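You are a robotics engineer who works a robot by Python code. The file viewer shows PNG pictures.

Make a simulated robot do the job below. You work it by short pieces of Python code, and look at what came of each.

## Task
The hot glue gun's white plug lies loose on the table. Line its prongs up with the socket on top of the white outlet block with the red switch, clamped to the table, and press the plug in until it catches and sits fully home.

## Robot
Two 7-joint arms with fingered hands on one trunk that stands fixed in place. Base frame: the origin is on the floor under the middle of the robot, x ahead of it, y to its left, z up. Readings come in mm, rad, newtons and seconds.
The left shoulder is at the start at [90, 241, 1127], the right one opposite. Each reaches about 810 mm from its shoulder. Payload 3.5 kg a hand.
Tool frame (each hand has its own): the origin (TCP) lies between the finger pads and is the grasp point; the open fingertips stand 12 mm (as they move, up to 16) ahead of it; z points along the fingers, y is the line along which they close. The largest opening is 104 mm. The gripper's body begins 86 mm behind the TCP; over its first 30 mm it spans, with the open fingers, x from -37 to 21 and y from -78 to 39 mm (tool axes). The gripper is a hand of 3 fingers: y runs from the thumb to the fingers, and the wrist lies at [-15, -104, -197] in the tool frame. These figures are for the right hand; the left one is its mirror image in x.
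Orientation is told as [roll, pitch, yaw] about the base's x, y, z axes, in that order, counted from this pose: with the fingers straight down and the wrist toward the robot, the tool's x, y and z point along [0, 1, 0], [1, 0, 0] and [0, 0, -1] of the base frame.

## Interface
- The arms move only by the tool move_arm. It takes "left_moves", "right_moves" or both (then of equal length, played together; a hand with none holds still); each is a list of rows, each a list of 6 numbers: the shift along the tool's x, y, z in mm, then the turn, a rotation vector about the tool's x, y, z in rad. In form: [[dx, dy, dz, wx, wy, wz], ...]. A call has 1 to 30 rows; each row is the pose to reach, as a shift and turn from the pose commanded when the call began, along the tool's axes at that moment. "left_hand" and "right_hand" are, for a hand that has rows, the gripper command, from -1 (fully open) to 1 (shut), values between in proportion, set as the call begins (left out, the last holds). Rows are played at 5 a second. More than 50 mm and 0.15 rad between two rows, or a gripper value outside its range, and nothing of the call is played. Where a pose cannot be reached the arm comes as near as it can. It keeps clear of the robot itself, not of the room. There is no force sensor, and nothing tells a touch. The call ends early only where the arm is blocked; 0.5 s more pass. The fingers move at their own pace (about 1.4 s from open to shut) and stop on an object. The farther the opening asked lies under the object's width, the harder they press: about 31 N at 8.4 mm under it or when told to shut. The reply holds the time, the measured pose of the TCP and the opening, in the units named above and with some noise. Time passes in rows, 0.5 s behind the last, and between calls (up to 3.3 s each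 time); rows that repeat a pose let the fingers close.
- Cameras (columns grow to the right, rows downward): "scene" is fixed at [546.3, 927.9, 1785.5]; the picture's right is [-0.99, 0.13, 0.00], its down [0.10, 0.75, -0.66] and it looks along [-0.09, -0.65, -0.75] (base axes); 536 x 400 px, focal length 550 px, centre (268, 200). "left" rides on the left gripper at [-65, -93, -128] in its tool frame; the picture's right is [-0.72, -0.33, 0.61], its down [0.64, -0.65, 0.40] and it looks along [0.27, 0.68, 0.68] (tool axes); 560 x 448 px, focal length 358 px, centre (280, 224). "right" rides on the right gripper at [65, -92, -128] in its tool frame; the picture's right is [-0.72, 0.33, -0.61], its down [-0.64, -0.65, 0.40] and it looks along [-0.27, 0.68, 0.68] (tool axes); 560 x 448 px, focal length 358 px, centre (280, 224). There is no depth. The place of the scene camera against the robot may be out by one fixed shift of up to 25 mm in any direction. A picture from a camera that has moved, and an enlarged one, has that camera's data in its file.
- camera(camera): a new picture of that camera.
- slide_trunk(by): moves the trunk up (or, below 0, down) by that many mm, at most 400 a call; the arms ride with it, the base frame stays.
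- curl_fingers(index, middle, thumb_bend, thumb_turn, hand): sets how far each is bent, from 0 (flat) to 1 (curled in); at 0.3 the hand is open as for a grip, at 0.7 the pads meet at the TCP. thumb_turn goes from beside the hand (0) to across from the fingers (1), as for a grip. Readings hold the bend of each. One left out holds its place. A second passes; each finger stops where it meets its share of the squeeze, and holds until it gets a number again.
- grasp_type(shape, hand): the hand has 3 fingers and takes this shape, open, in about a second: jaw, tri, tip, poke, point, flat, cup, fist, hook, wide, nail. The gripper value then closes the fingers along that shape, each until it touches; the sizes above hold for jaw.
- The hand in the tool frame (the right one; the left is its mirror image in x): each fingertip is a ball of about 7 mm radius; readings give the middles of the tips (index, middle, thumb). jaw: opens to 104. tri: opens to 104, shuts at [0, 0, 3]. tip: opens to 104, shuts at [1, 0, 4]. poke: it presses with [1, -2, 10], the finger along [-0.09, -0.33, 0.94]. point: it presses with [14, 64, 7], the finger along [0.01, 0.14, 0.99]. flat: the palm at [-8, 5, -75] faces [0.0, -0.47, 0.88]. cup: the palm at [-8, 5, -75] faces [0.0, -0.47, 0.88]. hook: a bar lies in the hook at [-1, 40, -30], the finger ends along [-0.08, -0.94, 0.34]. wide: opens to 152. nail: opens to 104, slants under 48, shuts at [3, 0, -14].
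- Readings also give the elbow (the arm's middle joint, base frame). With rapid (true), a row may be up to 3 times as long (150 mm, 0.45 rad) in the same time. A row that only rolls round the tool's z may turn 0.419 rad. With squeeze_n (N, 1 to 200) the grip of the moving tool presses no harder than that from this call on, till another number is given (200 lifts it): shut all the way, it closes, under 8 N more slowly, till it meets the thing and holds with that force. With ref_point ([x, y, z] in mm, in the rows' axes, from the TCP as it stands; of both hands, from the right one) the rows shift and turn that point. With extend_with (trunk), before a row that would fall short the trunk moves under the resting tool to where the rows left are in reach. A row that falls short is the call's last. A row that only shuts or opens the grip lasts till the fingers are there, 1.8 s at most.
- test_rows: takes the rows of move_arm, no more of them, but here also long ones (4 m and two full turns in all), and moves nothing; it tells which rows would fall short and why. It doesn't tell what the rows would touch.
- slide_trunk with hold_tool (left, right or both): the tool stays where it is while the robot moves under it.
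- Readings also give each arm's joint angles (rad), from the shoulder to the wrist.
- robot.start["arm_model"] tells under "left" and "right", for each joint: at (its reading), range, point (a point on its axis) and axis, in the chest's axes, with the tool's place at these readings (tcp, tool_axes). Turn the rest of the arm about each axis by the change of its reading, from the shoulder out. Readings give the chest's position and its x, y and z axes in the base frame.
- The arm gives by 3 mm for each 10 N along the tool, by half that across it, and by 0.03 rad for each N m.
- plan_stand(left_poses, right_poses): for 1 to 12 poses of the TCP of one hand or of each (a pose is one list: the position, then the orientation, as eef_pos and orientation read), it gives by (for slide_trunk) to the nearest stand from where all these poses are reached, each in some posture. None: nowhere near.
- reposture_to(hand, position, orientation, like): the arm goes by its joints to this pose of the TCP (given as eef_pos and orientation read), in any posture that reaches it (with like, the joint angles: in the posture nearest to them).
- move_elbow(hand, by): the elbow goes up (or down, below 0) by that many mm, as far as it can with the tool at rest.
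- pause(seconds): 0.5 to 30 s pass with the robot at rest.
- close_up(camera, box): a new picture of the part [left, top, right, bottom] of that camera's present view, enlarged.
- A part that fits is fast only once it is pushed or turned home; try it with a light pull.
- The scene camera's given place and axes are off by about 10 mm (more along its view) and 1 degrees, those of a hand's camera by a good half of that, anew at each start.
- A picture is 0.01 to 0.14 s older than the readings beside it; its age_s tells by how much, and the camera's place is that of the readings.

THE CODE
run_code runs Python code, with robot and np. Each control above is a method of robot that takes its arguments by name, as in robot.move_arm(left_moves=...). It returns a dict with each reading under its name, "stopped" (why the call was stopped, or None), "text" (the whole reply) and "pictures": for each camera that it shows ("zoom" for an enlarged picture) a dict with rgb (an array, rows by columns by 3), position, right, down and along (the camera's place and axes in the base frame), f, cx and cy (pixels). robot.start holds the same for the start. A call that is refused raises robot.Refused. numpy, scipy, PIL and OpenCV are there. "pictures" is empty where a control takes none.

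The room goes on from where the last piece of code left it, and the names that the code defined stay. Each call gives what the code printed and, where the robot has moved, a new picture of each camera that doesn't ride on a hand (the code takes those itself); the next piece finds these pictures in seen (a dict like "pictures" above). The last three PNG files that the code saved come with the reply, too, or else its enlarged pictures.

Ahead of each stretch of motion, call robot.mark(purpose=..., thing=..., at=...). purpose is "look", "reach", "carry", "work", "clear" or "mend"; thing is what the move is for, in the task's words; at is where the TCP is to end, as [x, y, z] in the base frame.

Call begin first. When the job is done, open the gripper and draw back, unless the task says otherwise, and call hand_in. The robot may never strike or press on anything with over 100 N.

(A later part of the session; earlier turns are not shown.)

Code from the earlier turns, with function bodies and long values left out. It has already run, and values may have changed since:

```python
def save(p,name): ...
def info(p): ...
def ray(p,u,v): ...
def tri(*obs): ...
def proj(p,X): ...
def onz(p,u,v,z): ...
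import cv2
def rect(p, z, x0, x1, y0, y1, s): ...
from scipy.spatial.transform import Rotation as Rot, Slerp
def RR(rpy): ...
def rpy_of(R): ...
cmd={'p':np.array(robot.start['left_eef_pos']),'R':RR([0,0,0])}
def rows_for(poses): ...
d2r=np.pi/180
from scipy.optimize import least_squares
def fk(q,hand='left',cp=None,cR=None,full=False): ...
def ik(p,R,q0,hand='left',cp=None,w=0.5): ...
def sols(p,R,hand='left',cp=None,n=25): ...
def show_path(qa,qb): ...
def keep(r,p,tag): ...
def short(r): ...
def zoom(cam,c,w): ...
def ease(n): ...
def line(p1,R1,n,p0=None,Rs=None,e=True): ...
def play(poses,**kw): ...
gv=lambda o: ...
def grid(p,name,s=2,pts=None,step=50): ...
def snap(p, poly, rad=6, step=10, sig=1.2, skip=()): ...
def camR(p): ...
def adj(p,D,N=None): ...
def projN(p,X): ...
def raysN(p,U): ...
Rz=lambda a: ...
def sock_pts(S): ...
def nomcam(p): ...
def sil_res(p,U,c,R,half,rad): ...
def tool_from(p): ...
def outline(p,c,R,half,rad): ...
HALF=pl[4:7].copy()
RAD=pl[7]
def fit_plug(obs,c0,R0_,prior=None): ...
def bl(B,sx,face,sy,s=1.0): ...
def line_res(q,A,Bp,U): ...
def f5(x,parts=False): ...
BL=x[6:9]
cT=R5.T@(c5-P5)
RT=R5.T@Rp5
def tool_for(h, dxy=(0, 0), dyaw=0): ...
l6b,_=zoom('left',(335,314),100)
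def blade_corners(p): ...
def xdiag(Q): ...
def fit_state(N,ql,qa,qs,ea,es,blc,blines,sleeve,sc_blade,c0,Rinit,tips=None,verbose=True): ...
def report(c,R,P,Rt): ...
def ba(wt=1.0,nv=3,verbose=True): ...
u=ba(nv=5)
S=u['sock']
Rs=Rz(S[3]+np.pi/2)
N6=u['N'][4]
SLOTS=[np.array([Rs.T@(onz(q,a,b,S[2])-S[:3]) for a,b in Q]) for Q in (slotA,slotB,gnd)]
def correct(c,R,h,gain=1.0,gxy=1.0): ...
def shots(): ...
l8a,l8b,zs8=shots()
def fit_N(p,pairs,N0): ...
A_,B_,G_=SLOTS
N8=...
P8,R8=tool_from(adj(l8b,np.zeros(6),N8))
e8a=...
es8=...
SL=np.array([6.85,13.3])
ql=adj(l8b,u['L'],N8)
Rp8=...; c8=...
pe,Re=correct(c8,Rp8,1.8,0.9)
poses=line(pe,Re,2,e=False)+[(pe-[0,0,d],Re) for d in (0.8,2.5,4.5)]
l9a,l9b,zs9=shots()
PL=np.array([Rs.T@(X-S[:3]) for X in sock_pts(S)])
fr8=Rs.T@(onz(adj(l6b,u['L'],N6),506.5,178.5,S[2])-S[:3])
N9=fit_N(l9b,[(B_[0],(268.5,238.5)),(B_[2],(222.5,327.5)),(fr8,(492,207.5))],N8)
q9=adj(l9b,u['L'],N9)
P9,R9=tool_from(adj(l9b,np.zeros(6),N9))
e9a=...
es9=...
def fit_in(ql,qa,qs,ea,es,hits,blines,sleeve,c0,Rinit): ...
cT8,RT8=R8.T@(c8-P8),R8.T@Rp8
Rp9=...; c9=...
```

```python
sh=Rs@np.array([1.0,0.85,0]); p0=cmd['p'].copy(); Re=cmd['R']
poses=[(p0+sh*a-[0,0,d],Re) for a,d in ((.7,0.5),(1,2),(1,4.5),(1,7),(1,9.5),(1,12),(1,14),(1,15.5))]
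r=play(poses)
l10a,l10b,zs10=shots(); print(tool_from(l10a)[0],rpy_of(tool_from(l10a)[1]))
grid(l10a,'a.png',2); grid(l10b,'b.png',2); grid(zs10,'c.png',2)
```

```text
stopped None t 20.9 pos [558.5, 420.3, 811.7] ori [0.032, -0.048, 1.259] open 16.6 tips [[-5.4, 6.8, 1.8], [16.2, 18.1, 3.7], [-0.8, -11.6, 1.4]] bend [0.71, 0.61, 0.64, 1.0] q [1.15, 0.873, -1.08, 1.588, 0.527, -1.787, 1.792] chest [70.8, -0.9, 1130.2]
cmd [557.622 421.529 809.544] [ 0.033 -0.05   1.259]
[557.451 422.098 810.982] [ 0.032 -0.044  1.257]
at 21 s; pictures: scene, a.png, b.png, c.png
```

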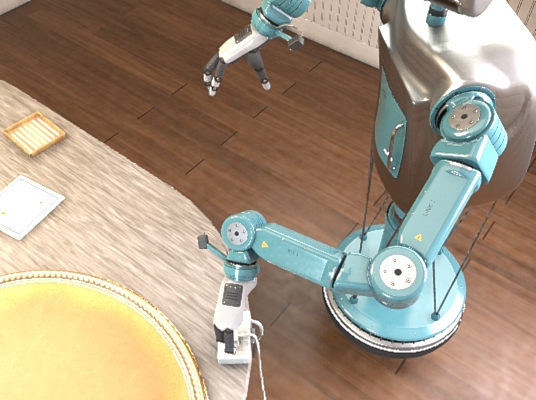

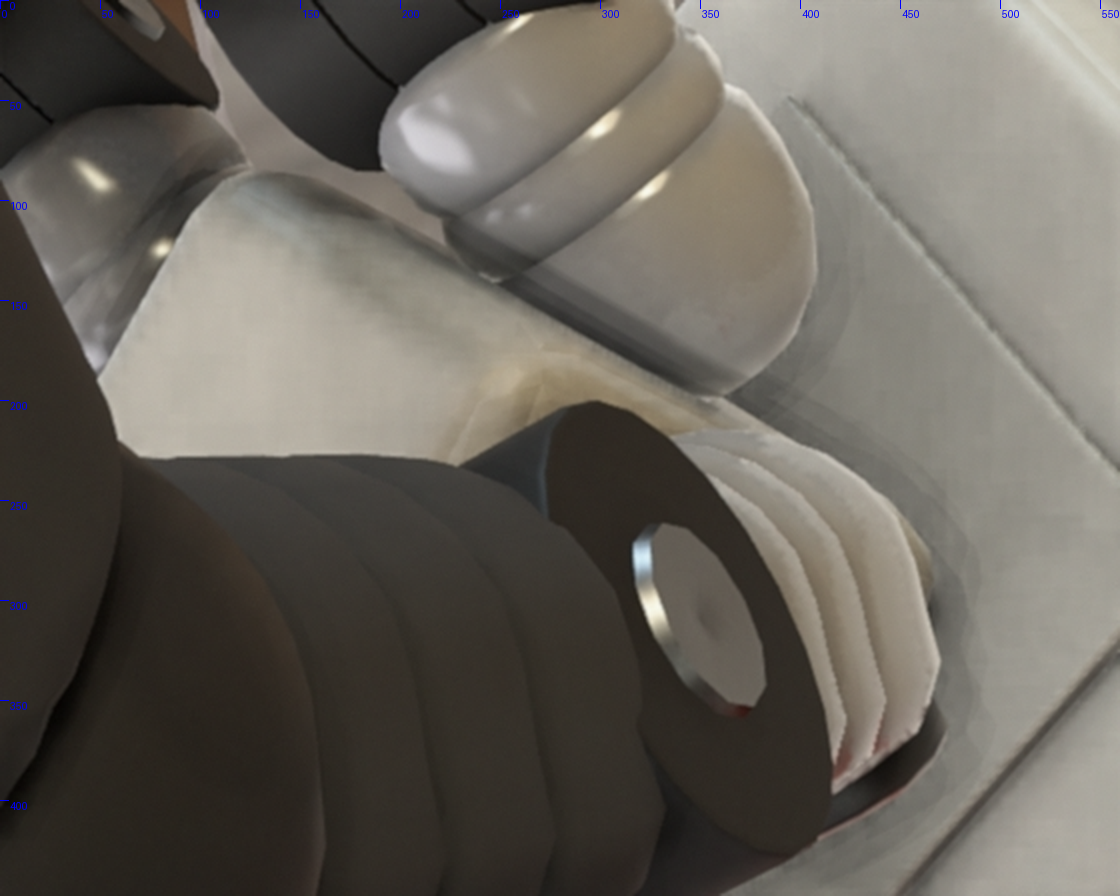

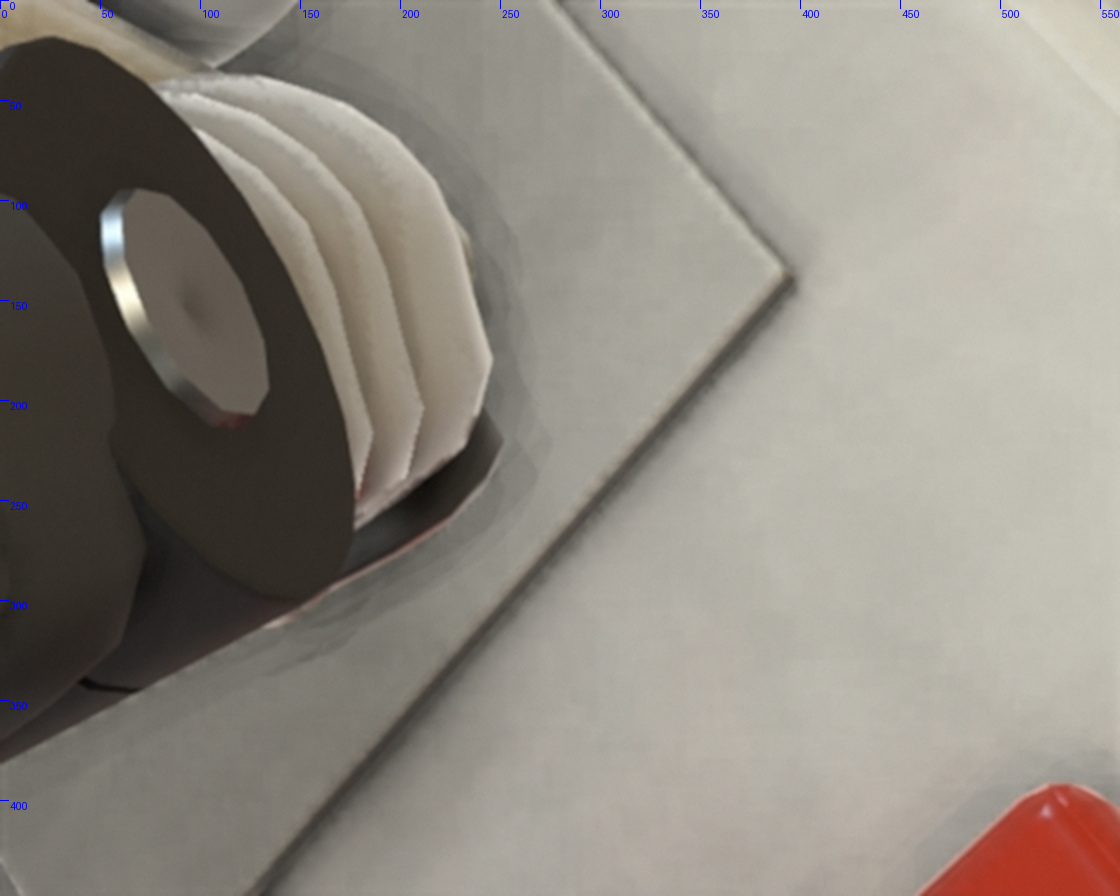

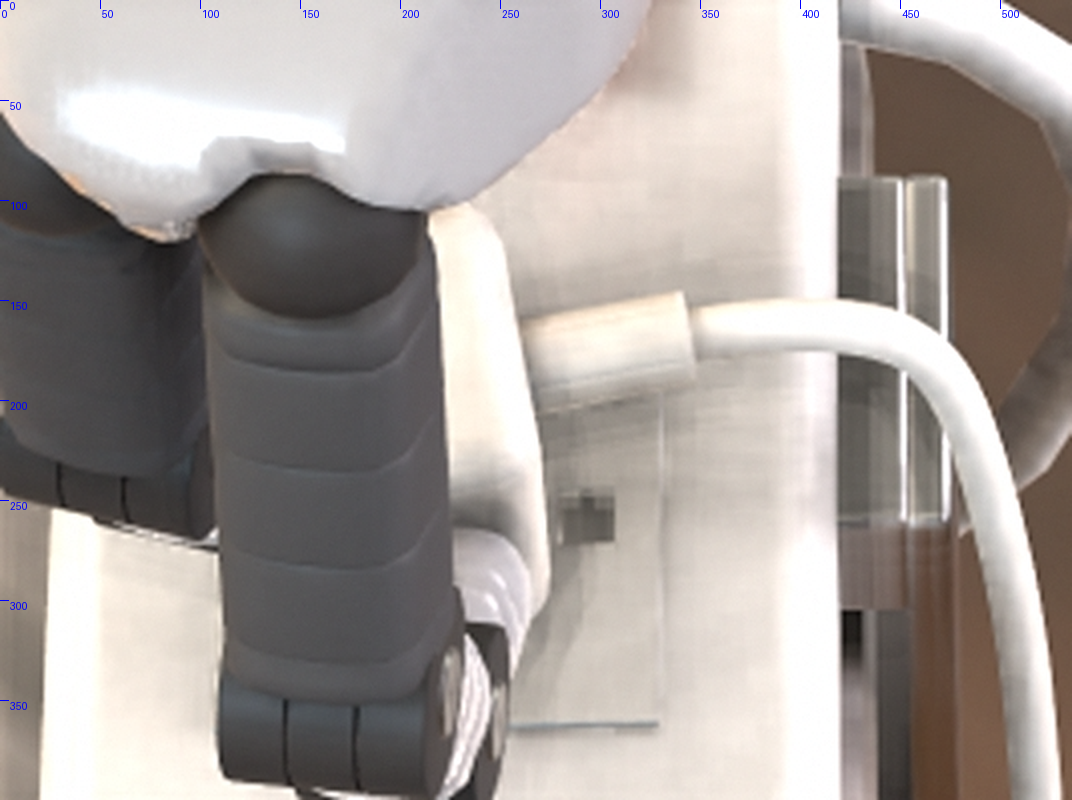

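```python
l11a,l11b,zs11=shots(); print(tool_from(l11a)[0],rpy_of(tool_from(l11a)[1]))
l11,_=zoom('left',(290,290),200)
grid(l11a,'a.png',2); save(l11,'b.png'); grid(zs11,'c.png',2)
```

```text
[556.238 423.243 812.828] [ 0.033 -0.051  1.27 ]
at 23 s; pictures: a.png, b.png, c.png
```

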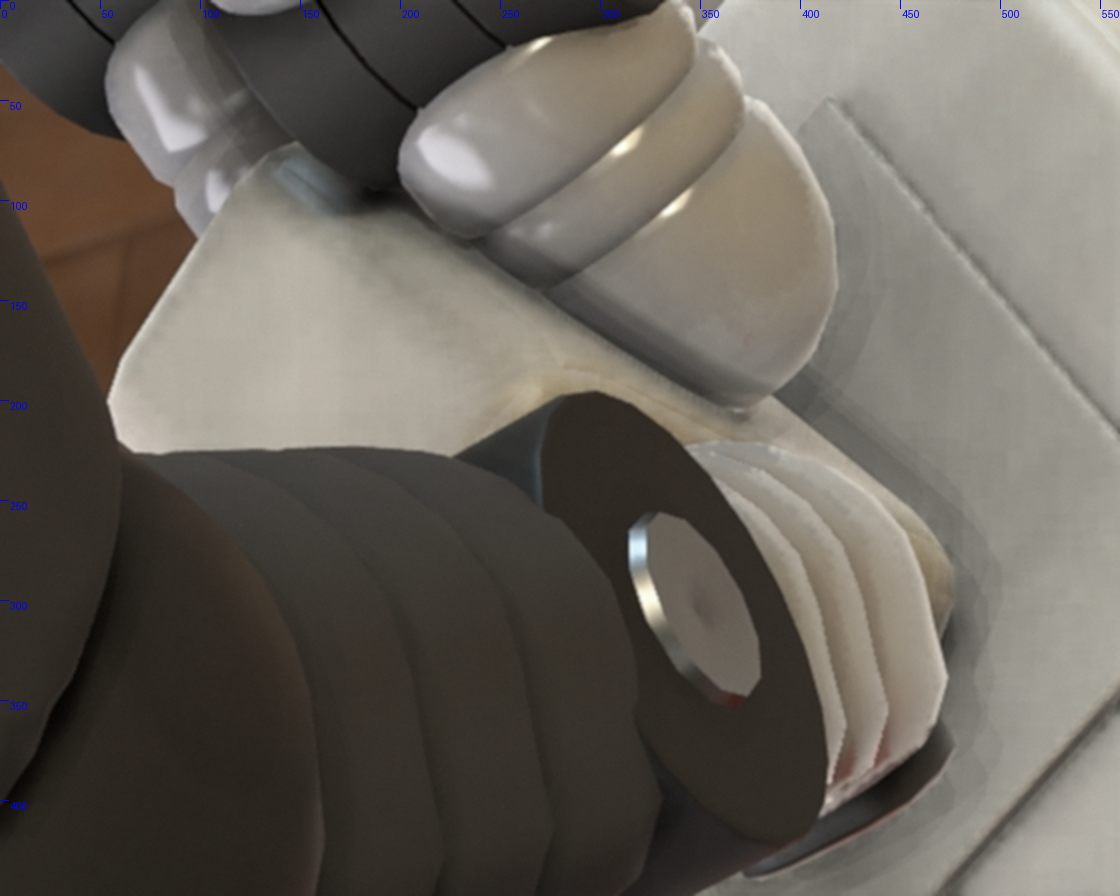

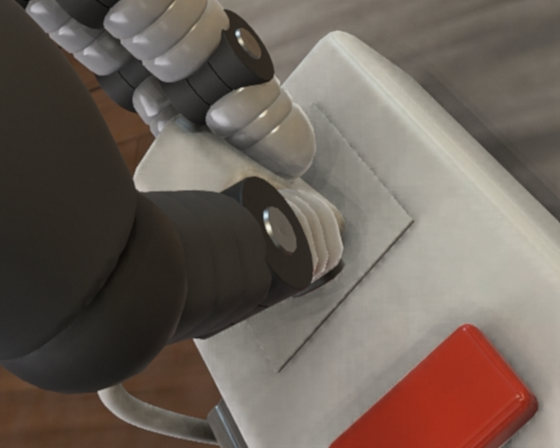

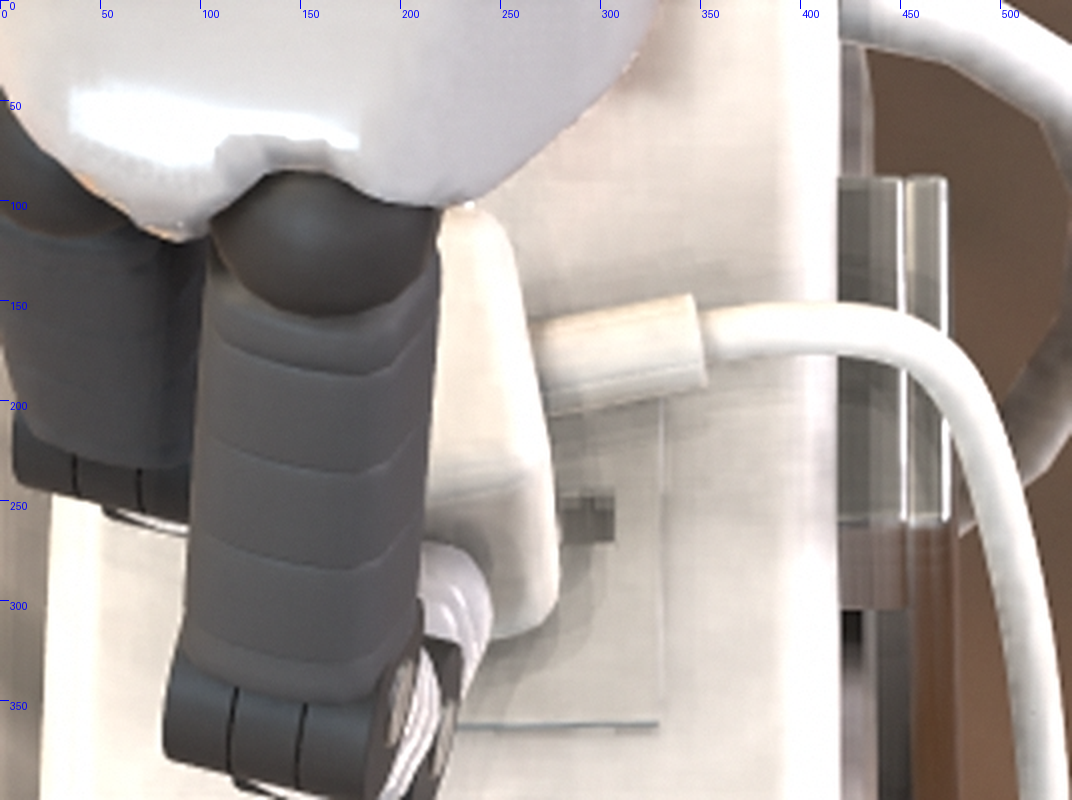

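```python
N11=fit_N(l11,[(PL[0],(315,104)),(fr8,(412.5,221)),(PL[2],(279,371))],N9)
P11,R11=tool_from(adj(l11a,np.zeros(6),N11))
e11a=np.vstack([snap(l11a,[(58,217),(54,200),(61,178),(118,92),(132,76),(146,71)],rad=4,step=8),snap(l11a,[(392,201),(455,255),(473,278),(477,295),(474,318)],rad=4,step=8)])
es11=np.vstack([snap(zs11,[(243,104),(255,118),(265,157)],rad=3,step=8),snap(zs11,[(274,212),(279,270),(279,297),(268,313),(250,319)],rad=3,step=8)])
c11,Rp11=fit_in(None,adj(l11a,u['L'],N11),adj(zs11,u['S']),e11a,es11,None,None,[(269,184),(350.5,169.5)],c9-[0,0,13],Rz(.2)@Rp9)
report(c11,Rp11,P11,R11)
grid(l11a,'a.png',2,np.vstack([e11a,outline(adj(l11a,u['L'],N11),c11,Rp11,HALF,RAD)])); grid(zs11,'b.png',2,np.vstack([es11,outline(adj(zs11,u['S']),c11,Rp11,HALF,RAD)]))
```

```text
N [ 0.908 -1.342  0.643 -0.002 -0.    -0.   ] rms 1.2898558389850838
{'a': 0.54, 's': 0.18, 'sl': 1.05} [0.062 0.109 0.105 0.025 0.007 0.009]
tilt/yaw vs socket deg [-0.418  0.333 11.061]
prong tip -1 [ -6.047  -1.404 -14.47 ]
prong tip 1 [  6.417   1.033 -14.552]
underside [ 0.265 -0.062  1.237]
in tool [6.259 3.871 5.682] turned vs lift [ 0.716 -1.809  5.863]
at 23 s; pictures: a.png, b.png
```

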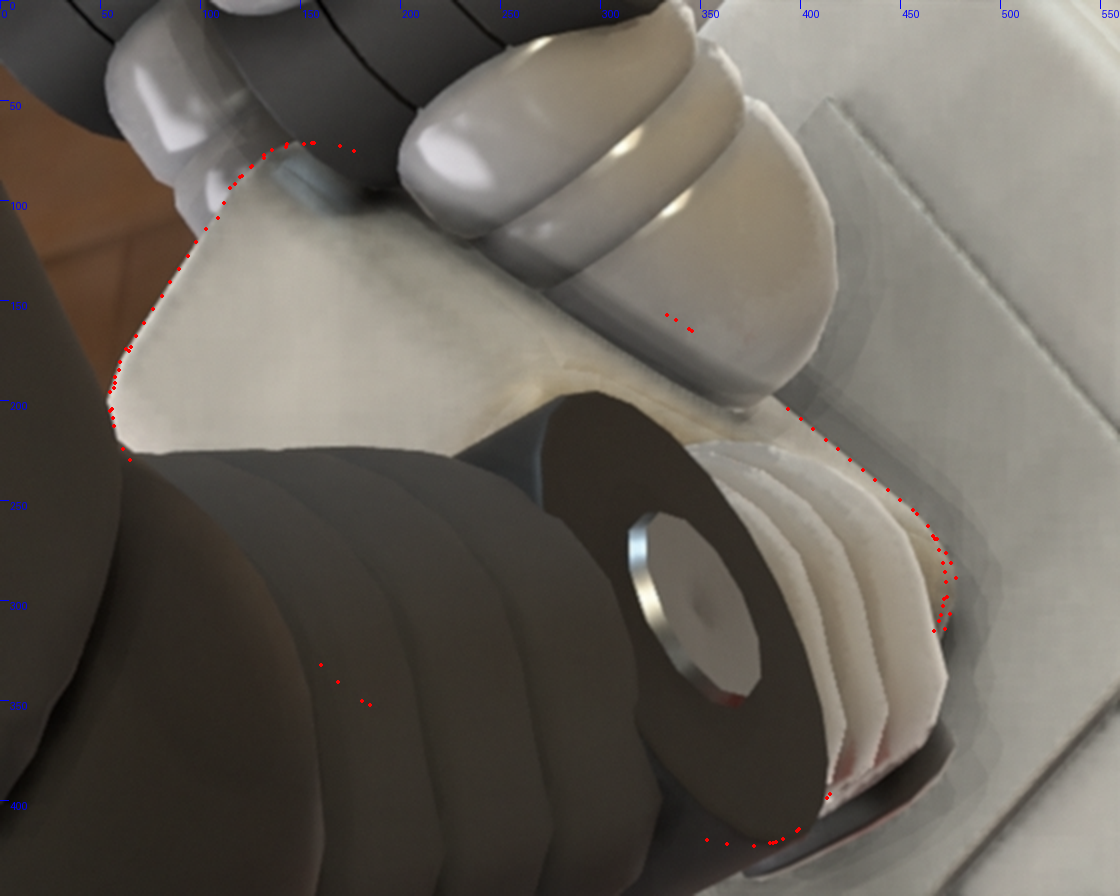

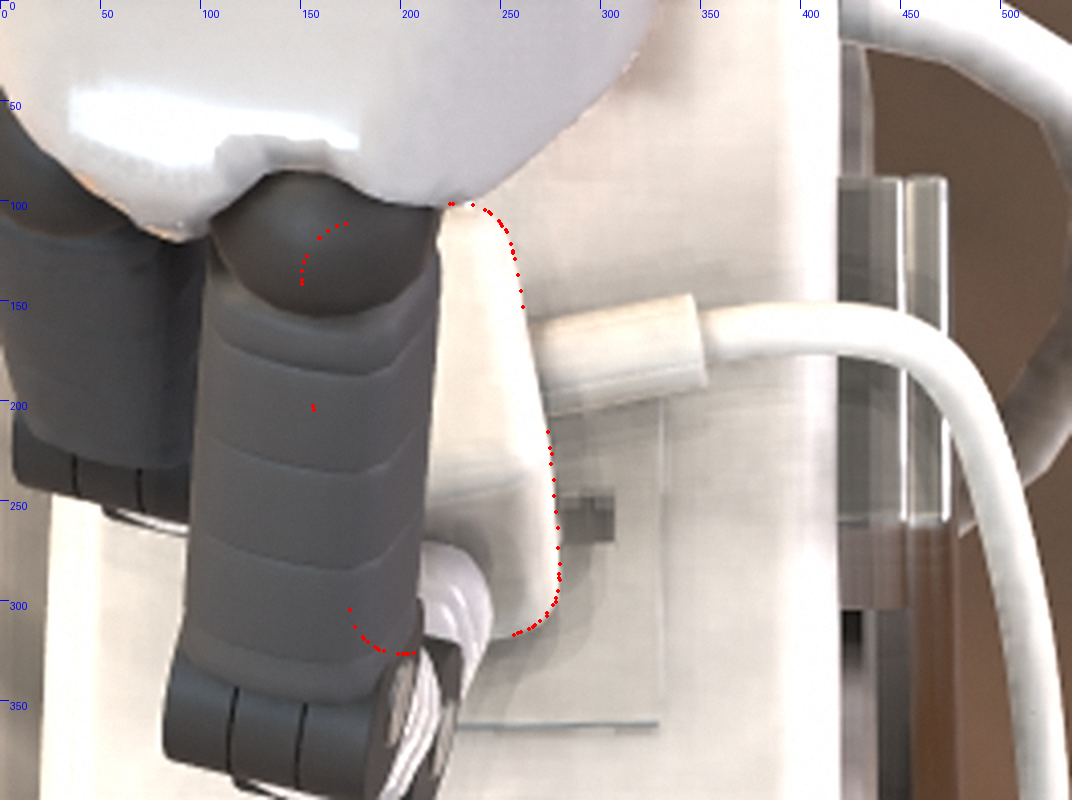

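```python
def turn_about(p,R,c,a): 
    Q=Rz(a); return c+Q@(p-c),Q@R
p0=cmd['p'].copy(); Rc=cmd['R']; ax=np.r_[S[:2],p0[2]]+np.r_[(cmd['p']-P11)[:2],0]*0.5
poses=[]
for a,dz in ((0.1,1.5),(0.4,2.3),(0.75,2.3),(1,2.3)):
    pp,Rr=turn_about(p0,Rc,ax,-11*d2r*a); poses.append((pp+[0,0,dz],Rr))
r=play(poses)
l12a,l12b,zs12=shots(); print(tool_from(l12a)[0],rpy_of(tool_from(l12a)[1]))
l12,_=zoom('left',(290,290),200)
grid(l12a,'a.png',2); grid(l12,'b.png',2); grid(zs12,'c.png',2)
```

```text
stopped None t 24.0 pos [554.9, 422.8, 811.7] ori [0.042, -0.053, 1.088] open 14.7 tips [[-5.6, 6.5, 3.1], [8.8, 20.4, 3.6], [-3.9, -12.2, 1.0]] bend [0.71, 0.59, 0.64, 1.0] q [1.131, 0.939, -1.091, 1.669, 0.522, -1.691, 1.681] chest [70.5, -0.5, 1130.1]
cmd [556.46  420.658 811.844] [ 0.033 -0.05   1.067]
[555.365 422.892 812.071] [ 0.042 -0.052  1.088]
at 24 s; pictures: scene, a.png, b.png, c.png
```

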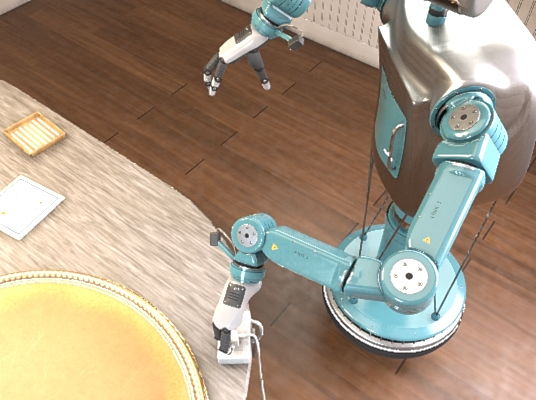

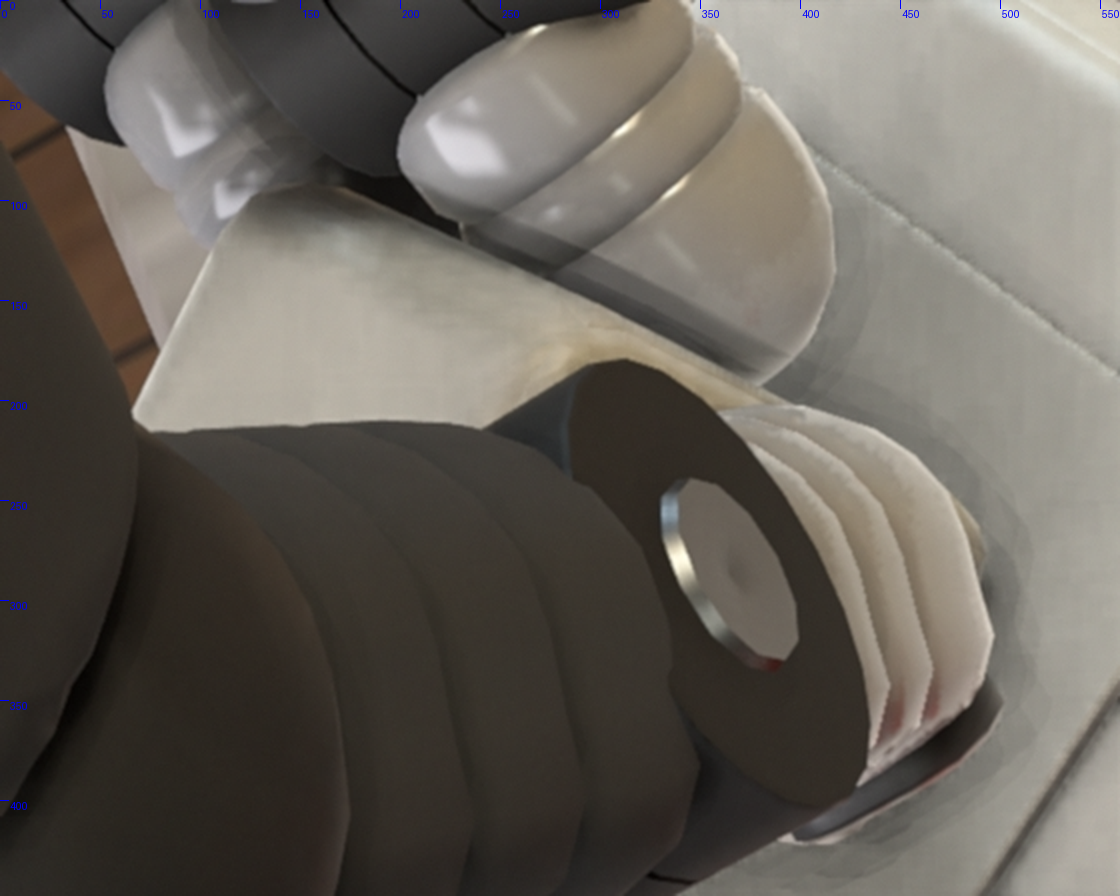

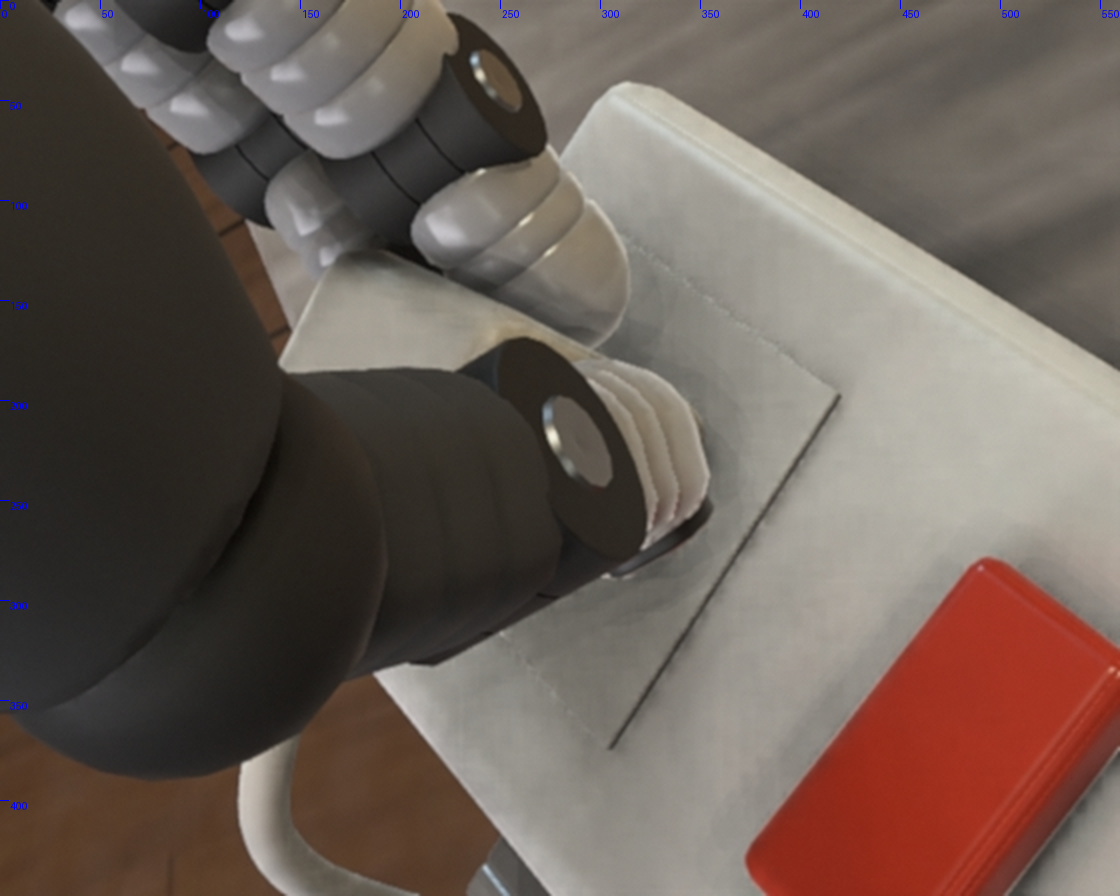

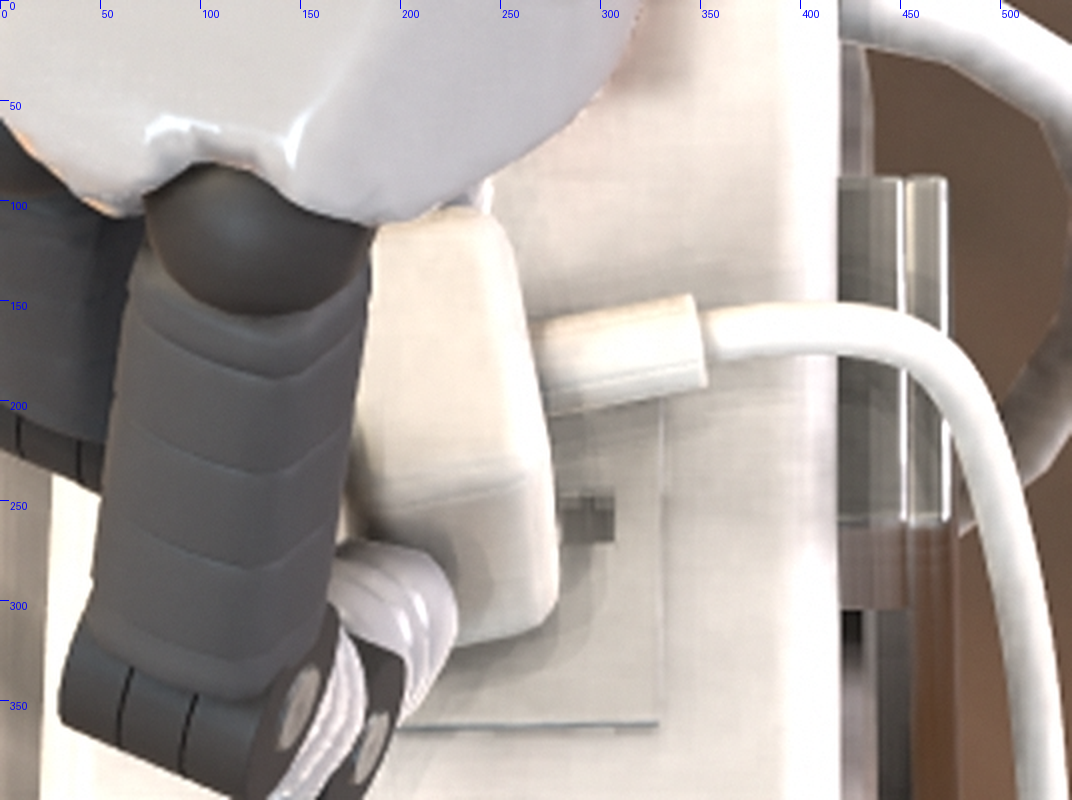

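```python
def shift(a,b,box):
    x0,y0,x1,y1=box; g=lambda p: cv2.GaussianBlur(cv2.cvtColor(np.asarray(p['rgb']),cv2.COLOR_RGB2GRAY).astype(np.float32),(0,0),1)[y0:y1,x0:x1]
    W=np.eye(2,3,dtype=np.float32); cc,W=cv2.findTransformECC(g(a),g(b),W,cv2.MOTION_TRANSLATION,(3,200,1e-6),None,1); return W[:,2].round(2),round(cc,3)
print('sleeve 10->11',shift(zs10,zs11,(290,135,375,210)),'11->12',shift(zs11,zs12,(290,135,375,210)))
fl=PL[0]
N10=fit_N(l10b,[(fr8,(393,134.5))],N9); P10,R10=tool_from(adj(l10a,np.zeros(6),N10))
e10a=np.vstack([snap(l10a,[(51,187),(97,105),(112,90),(135,86),(160,90),(218,121)],rad=4,step=8),snap(l10a,[(452,260),(465,280),(466,298)],rad=3,step=8)])
es10=np.vstack([snap(zs10,[(238,103),(250,118),(260,155)],rad=3,step=8),snap(zs10,[(269,212),(274,270),(274,295),(268,306)],rad=3,step=8)])
c10,Rp10=fit_in(None,adj(l10a,u['L'],N10),adj(zs10,u['S']),e10a,es10,None,None,[(264,182.5),(345,167.5)],c11,Rp11); report(c10,Rp10,P10,R10)
N12=fit_N(l12,[(fr8,(418,196)),(PL[2],(304.5,373))],N11); P12,R12=tool_from(adj(l12a,np.zeros(6),N12))
e12a=np.vstack([snap(l12a,[(68,203),(110,118),(124,99),(152,92),(175,95),(385,197)],rad=3,step=8),snap(l12a,[(477,248),(492,268),(492,284)],rad=3,step=8)])
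es12=np.vstack([snap(zs12,[(243,104),(255,118),(265,157)],rad=3,step=8),snap(zs12,[(274,212),(279,270),(279,297),(268,313),(232,323)],rad=3,step=8),snap(zs12,[(190,111),(215,107)],rad=3,step=8)])
c12,Rp12=fit_in(None,adj(l12a,u['L'],N12),adj(zs12,u['S']),e12a,es12,None,None,[(269,184),(350.5,169.5)],c11,Rp11); report(c12,Rp12,P12,R12)
```

```text
sleeve 10->11 (array([5.04, 2.05], dtype=float32), 0.982) 11->12 (array([0.16, 1.24], dtype=float32), 0.961)
N [ 0.253 -0.394 -0.003 -0.001 -0.001  0.001] rms 0.03998483706075586
{'a': 1.63, 's': 1.85, 'sl': 0.42} [0.119 0.154 0.129 0.035 0.012 0.012]
tilt/yaw vs socket deg [ -5.876 -11.158  15.013]
prong tip -1 [  0.542  -4.723 -16.509]
prong tip 1 [ 12.571  -1.334 -14.253]
underside [ 3.339 -1.843 -0.01 ]
in tool [6.098 4.017 4.797] turned vs lift [ -5.299 -13.453  10.256]
N [ 0.788 -1.009  1.313 -0.     0.001 -0.001] rms 1.0253316547326599
{'a': 0.45, 's': 0.47, 'sl': 1.28} [0.07  0.094 0.092 0.02  0.007 0.005]
tilt/yaw vs socket deg [-0.113  0.588 11.026]
prong tip -1 [ -6.24   -1.264 -14.695]
prong tip 1 [  6.225   1.165 -14.827]
underside [ 0.15  -0.003  0.987]
in tool [5.814 2.891 6.054] turned vs lift [ 0.262 -1.321 16.295]
at 24 s; pictures: none, as the robot has not moved
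```

```python
Rn=RR([0.033,-0.05,1.262]); pn=np.array([556.6,422.2,811.3])
poses=line(pn,Rn,2,e=False)+[(pn-[0,0,d],Rn) for d in (2.5,5,7,8)]
r=play(poses)
l13a,l13b,zs13=shots(); print(tool_from(l13a)[0],rpy_of(tool_from(l13a)[1]))
l13,_=zoom('left',(290,290),200)
print('sleeve 11->13',shift(zs11,zs13,(290,135,375,210)))
grid(l13a,'a.png',2); grid(l13,'b.png',2); grid(zs13,'c.png',2)
```

```text
stopped None t 25.5 pos [556.5, 421.5, 810.8] ori [0.031, -0.054, 1.275] open 15.7 tips [[-5.6, 5.0, 2.3], [5.9, 21.3, 4.0], [-1.0, -12.2, 0.9]] bend [0.71, 0.59, 0.63, 1.0] q [1.161, 0.867, -1.096, 1.573, 0.529, -1.791, 1.806] chest [68.8, -0.6, 1130.0]
cmd [556.6 422.2 803.3] [ 0.033 -0.05   1.262]
[558.827 423.691 811.609] [ 0.032 -0.051  1.274]
sleeve 11->13 (array([-0.03,  0.47], dtype=float32), 0.961)
at 26 s; pictures: scene, a.png, b.png, c.png
```

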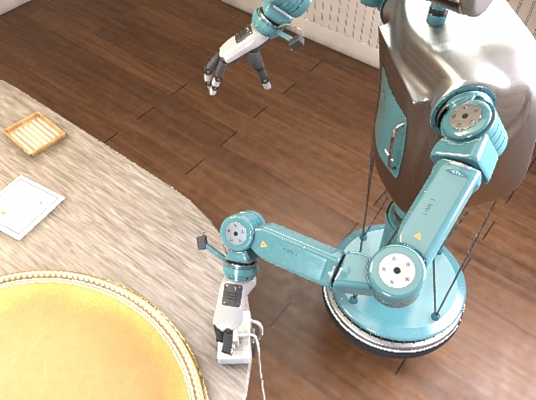

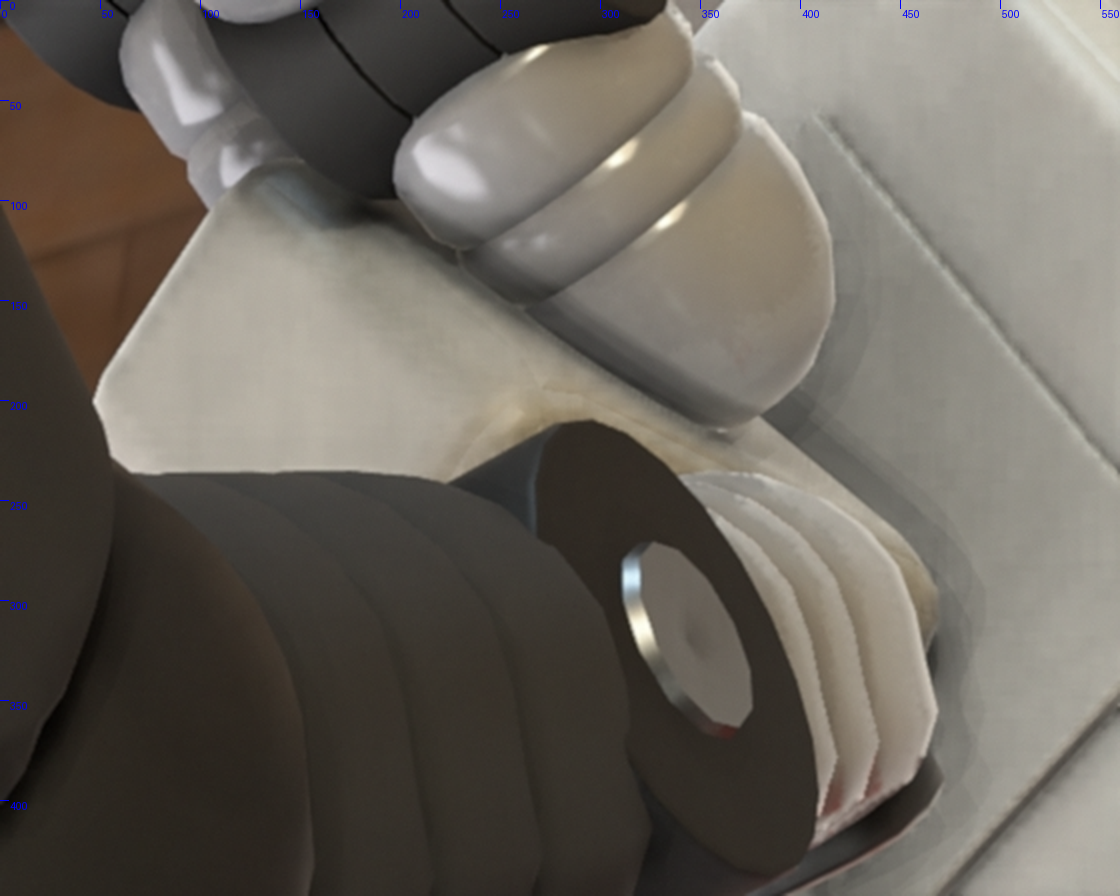

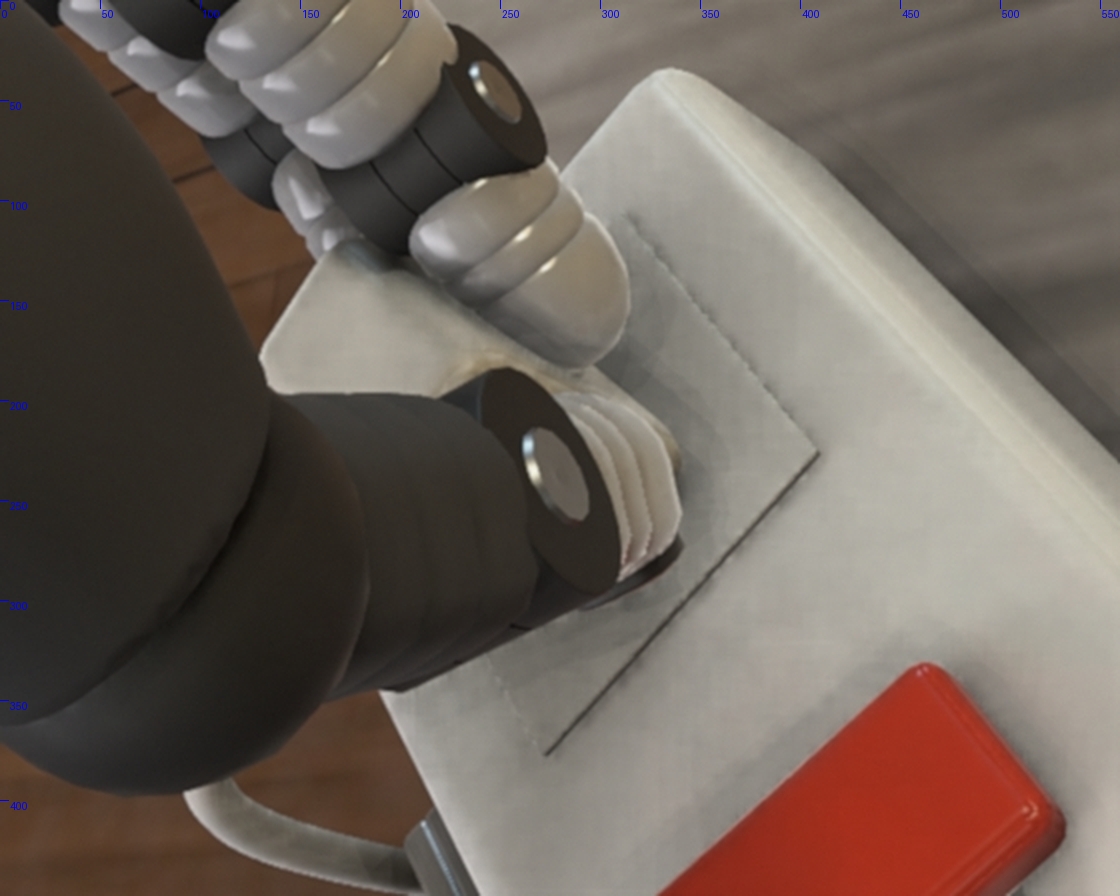

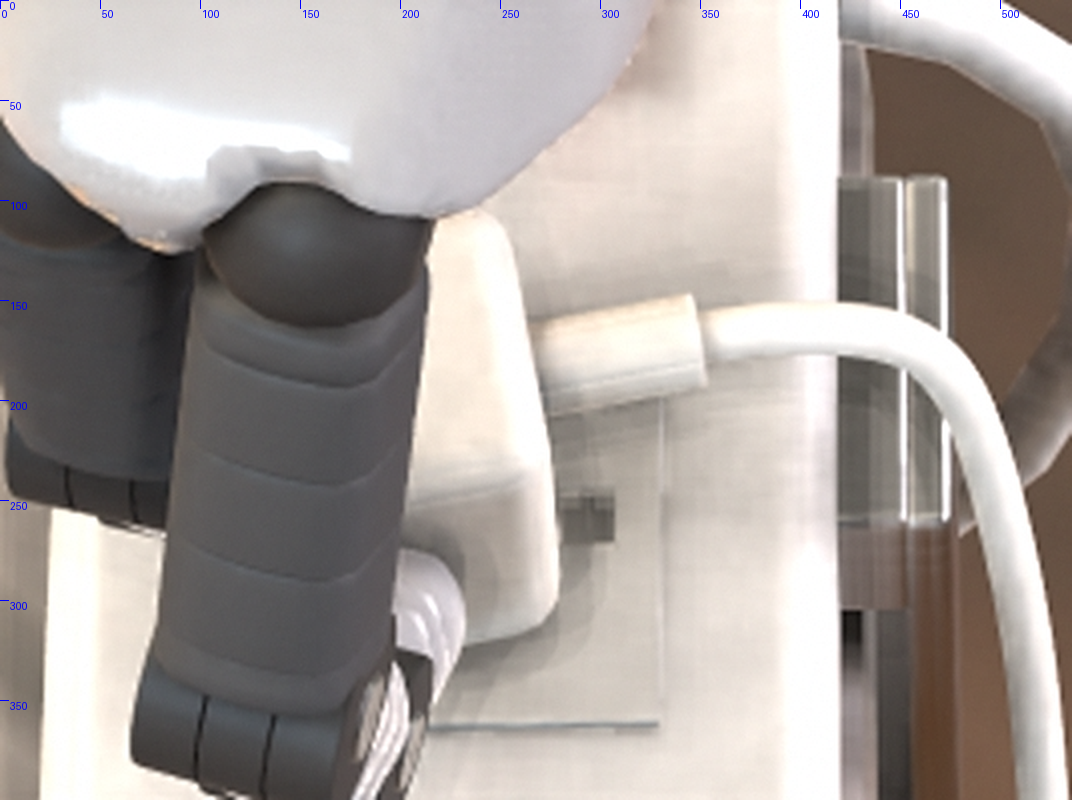

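```python
poses=[(pn-[0,0,d],Rn) for d in (10,12,13.5)]
r=play(poses)
l14a,l14b,zs14=shots(); print(tool_from(l14a)[0],rpy_of(tool_from(l14a)[1]))
l14,_=zoom('left',(290,290),200)
print('sleeve 11->14',shift(zs11,zs14,(290,135,375,210)))
grid(l14,'b.png',2); grid(zs14,'c.png',2)
```

```text
stopped None t 26.5 pos [559.8, 420.6, 809.7] ori [0.026, -0.057, 1.263] open 14.8 tips [[-6.4, 0.8, 0.2], [11.6, 20.9, 4.7], [-0.1, -11.0, 1.2]] bend [0.73, 0.59, 0.64, 1.0] q [1.157, 0.864, -1.098, 1.571, 0.518, -1.778, 1.803] chest [69.2, -0.5, 1131.3]
cmd [556.6 422.2 797.8] [ 0.033 -0.05   1.262]
[559.836 420.708 810.366] [ 0.027 -0.056  1.263]
sleeve 11->14 (array([-0.19, -0.21], dtype=float32), 0.972)
at 27 s; pictures: scene, b.png, c.png
```

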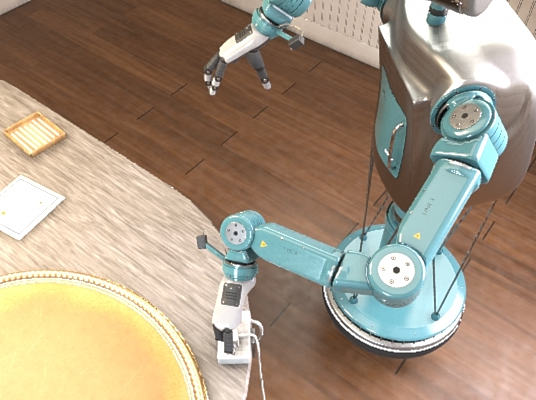

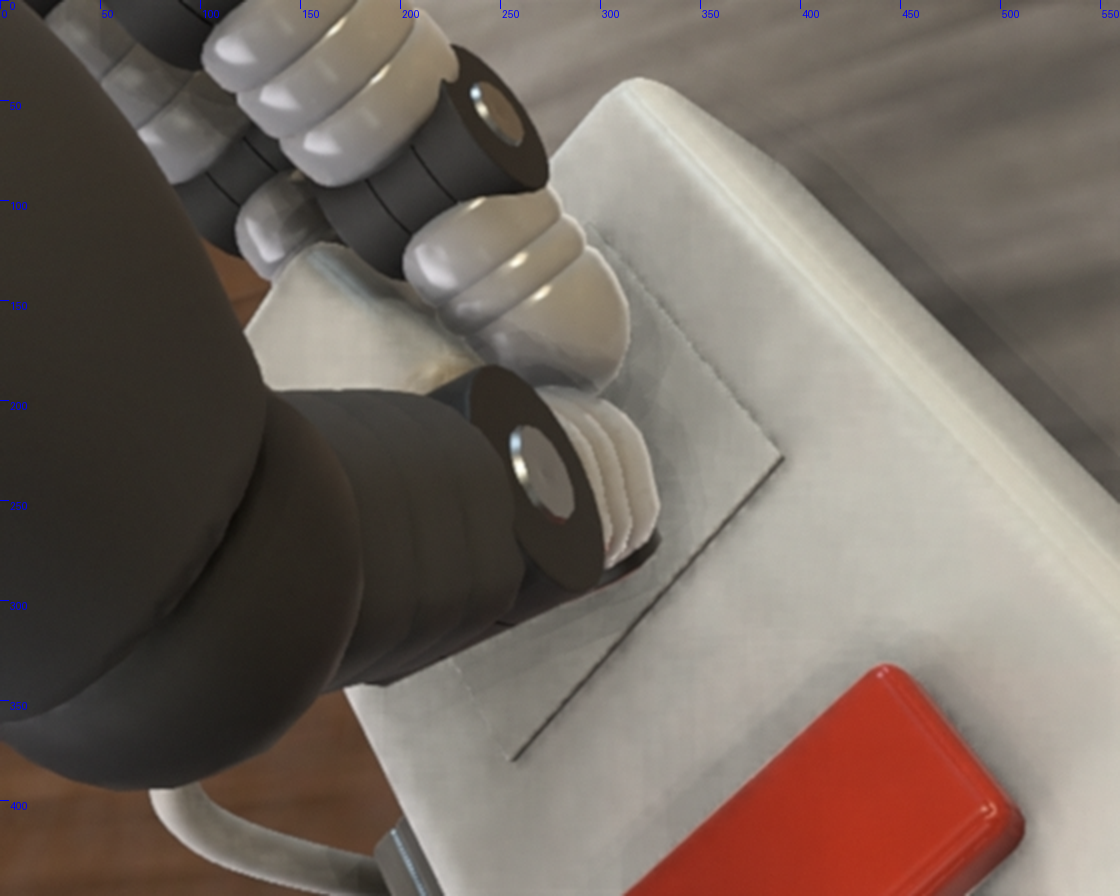

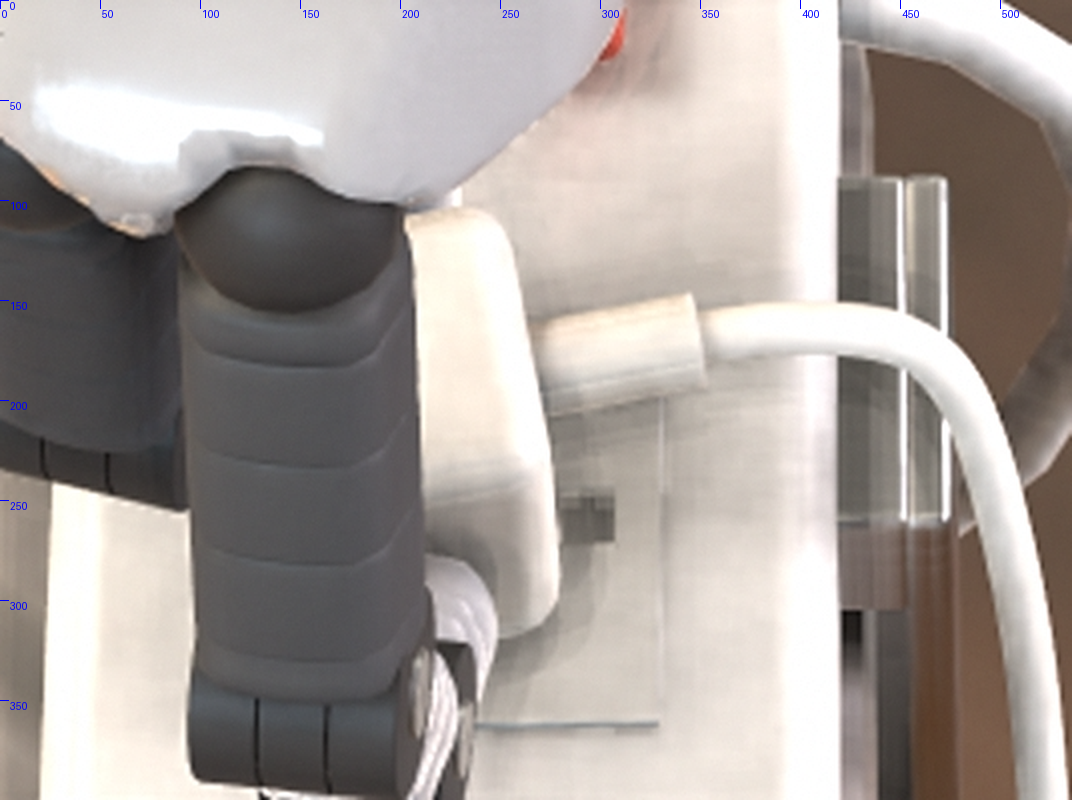

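```python
pq=np.array([557.8,421.5,814.0])
r=play(line(pq,Rn,4))
l15a,l15b,zs15=shots(); print(tool_from(l15a)[0],rpy_of(tool_from(l15a)[1]))
print('sleeve 11->15',shift(zs11,zs15,(290,135,375,210)))
l15,_=zoom('left',(290,290),200)
save(l15,'b.png'); save(zs15,'c.png')
```

```text
stopped None t 27.7 pos [558.9, 420.0, 812.3] ori [0.035, -0.053, 1.255] open 12.5 tips [[-6.4, 0.8, 0.2], [12.4, 22.7, 6.7], [0.4, -9.7, 0.9]] bend [0.73, 0.58, 0.65, 1.0] q [1.162, 0.867, -1.093, 1.583, 0.527, -1.794, 1.791] chest [72.0, -0.2, 1129.3]
cmd [557.8 421.5 814. ] [ 0.033 -0.05   1.262]
[558.174 421.499 812.073] [ 0.038 -0.052  1.256]
sleeve 11->15 (array([ 0.03, -0.13], dtype=float32), 0.991)
at 28 s; pictures: scene, b.png, c.png
```

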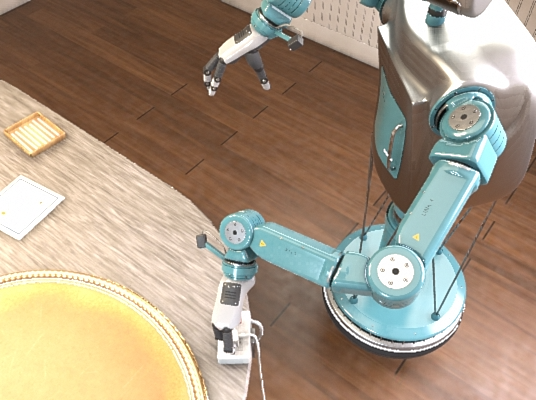

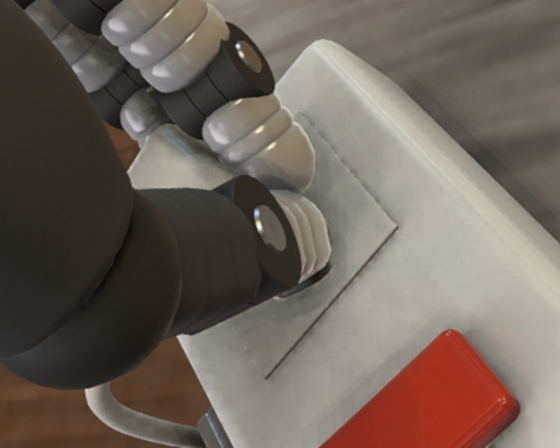

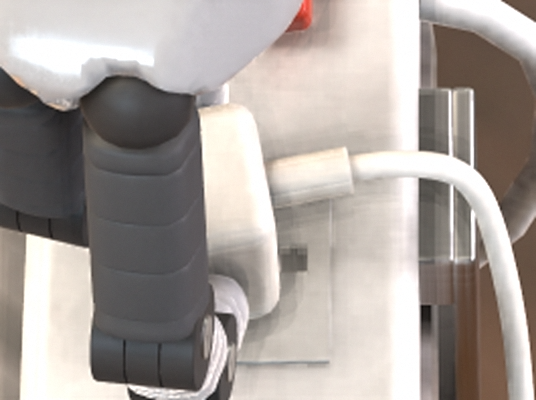

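```python
robot.mark(purpose='clear',thing="hot glue gun's white plug",at=[520,425,950])
p1=np.array([558.0,421.5,812.5]); p2=p1+Rn@np.array([0,3,0])*[1,1,0]+[0,0,1.5]
poses=[(p1,Rn),((p1+p2)/2,Rn),(p2,Rn),(p2+[0,0,2],Rn)]+line(p2+[0,0,62],Rn,5,p0=p2+[0,0,2],Rs=Rn)
r=play(poses,left_hand=gv(48))
l16=robot.camera(camera='left')['pictures']['left']; save(l16,'a.png')
q=adj(l16,u['L']); l16z,_=zoom('left',proj(q,S[:3]+[0,0,12]),110); grid(l16z,'b.png',2)
_,_,zs16=shots(); save(zs16,'c.png'); print('sleeve 11->16',shift(zs11,zs16,(290,135,375,210)))
```

```text
stopped None t 29.9 pos [559.3, 424.3, 874.6] ori [0.035, -0.049, 1.26] open 48.0 tips [[-6.6, 30.4, 3.7], [10.9, 31.4, 3.6], [0.2, -32.8, 2.7]] bend [0.51, 0.51, 0.52, 1.0] q [1.25, 0.899, -1.028, 1.648, 0.576, -1.916, 1.716] chest [70.2, 0.6, 1130.6]
cmd [558.911 424.355 876.   ] [ 0.033 -0.05   1.262]
sleeve 11->16 (array([-0.52,  0.96], dtype=float32), 0.694)
at 30 s; pictures: scene, a.png, b.png, c.png
```

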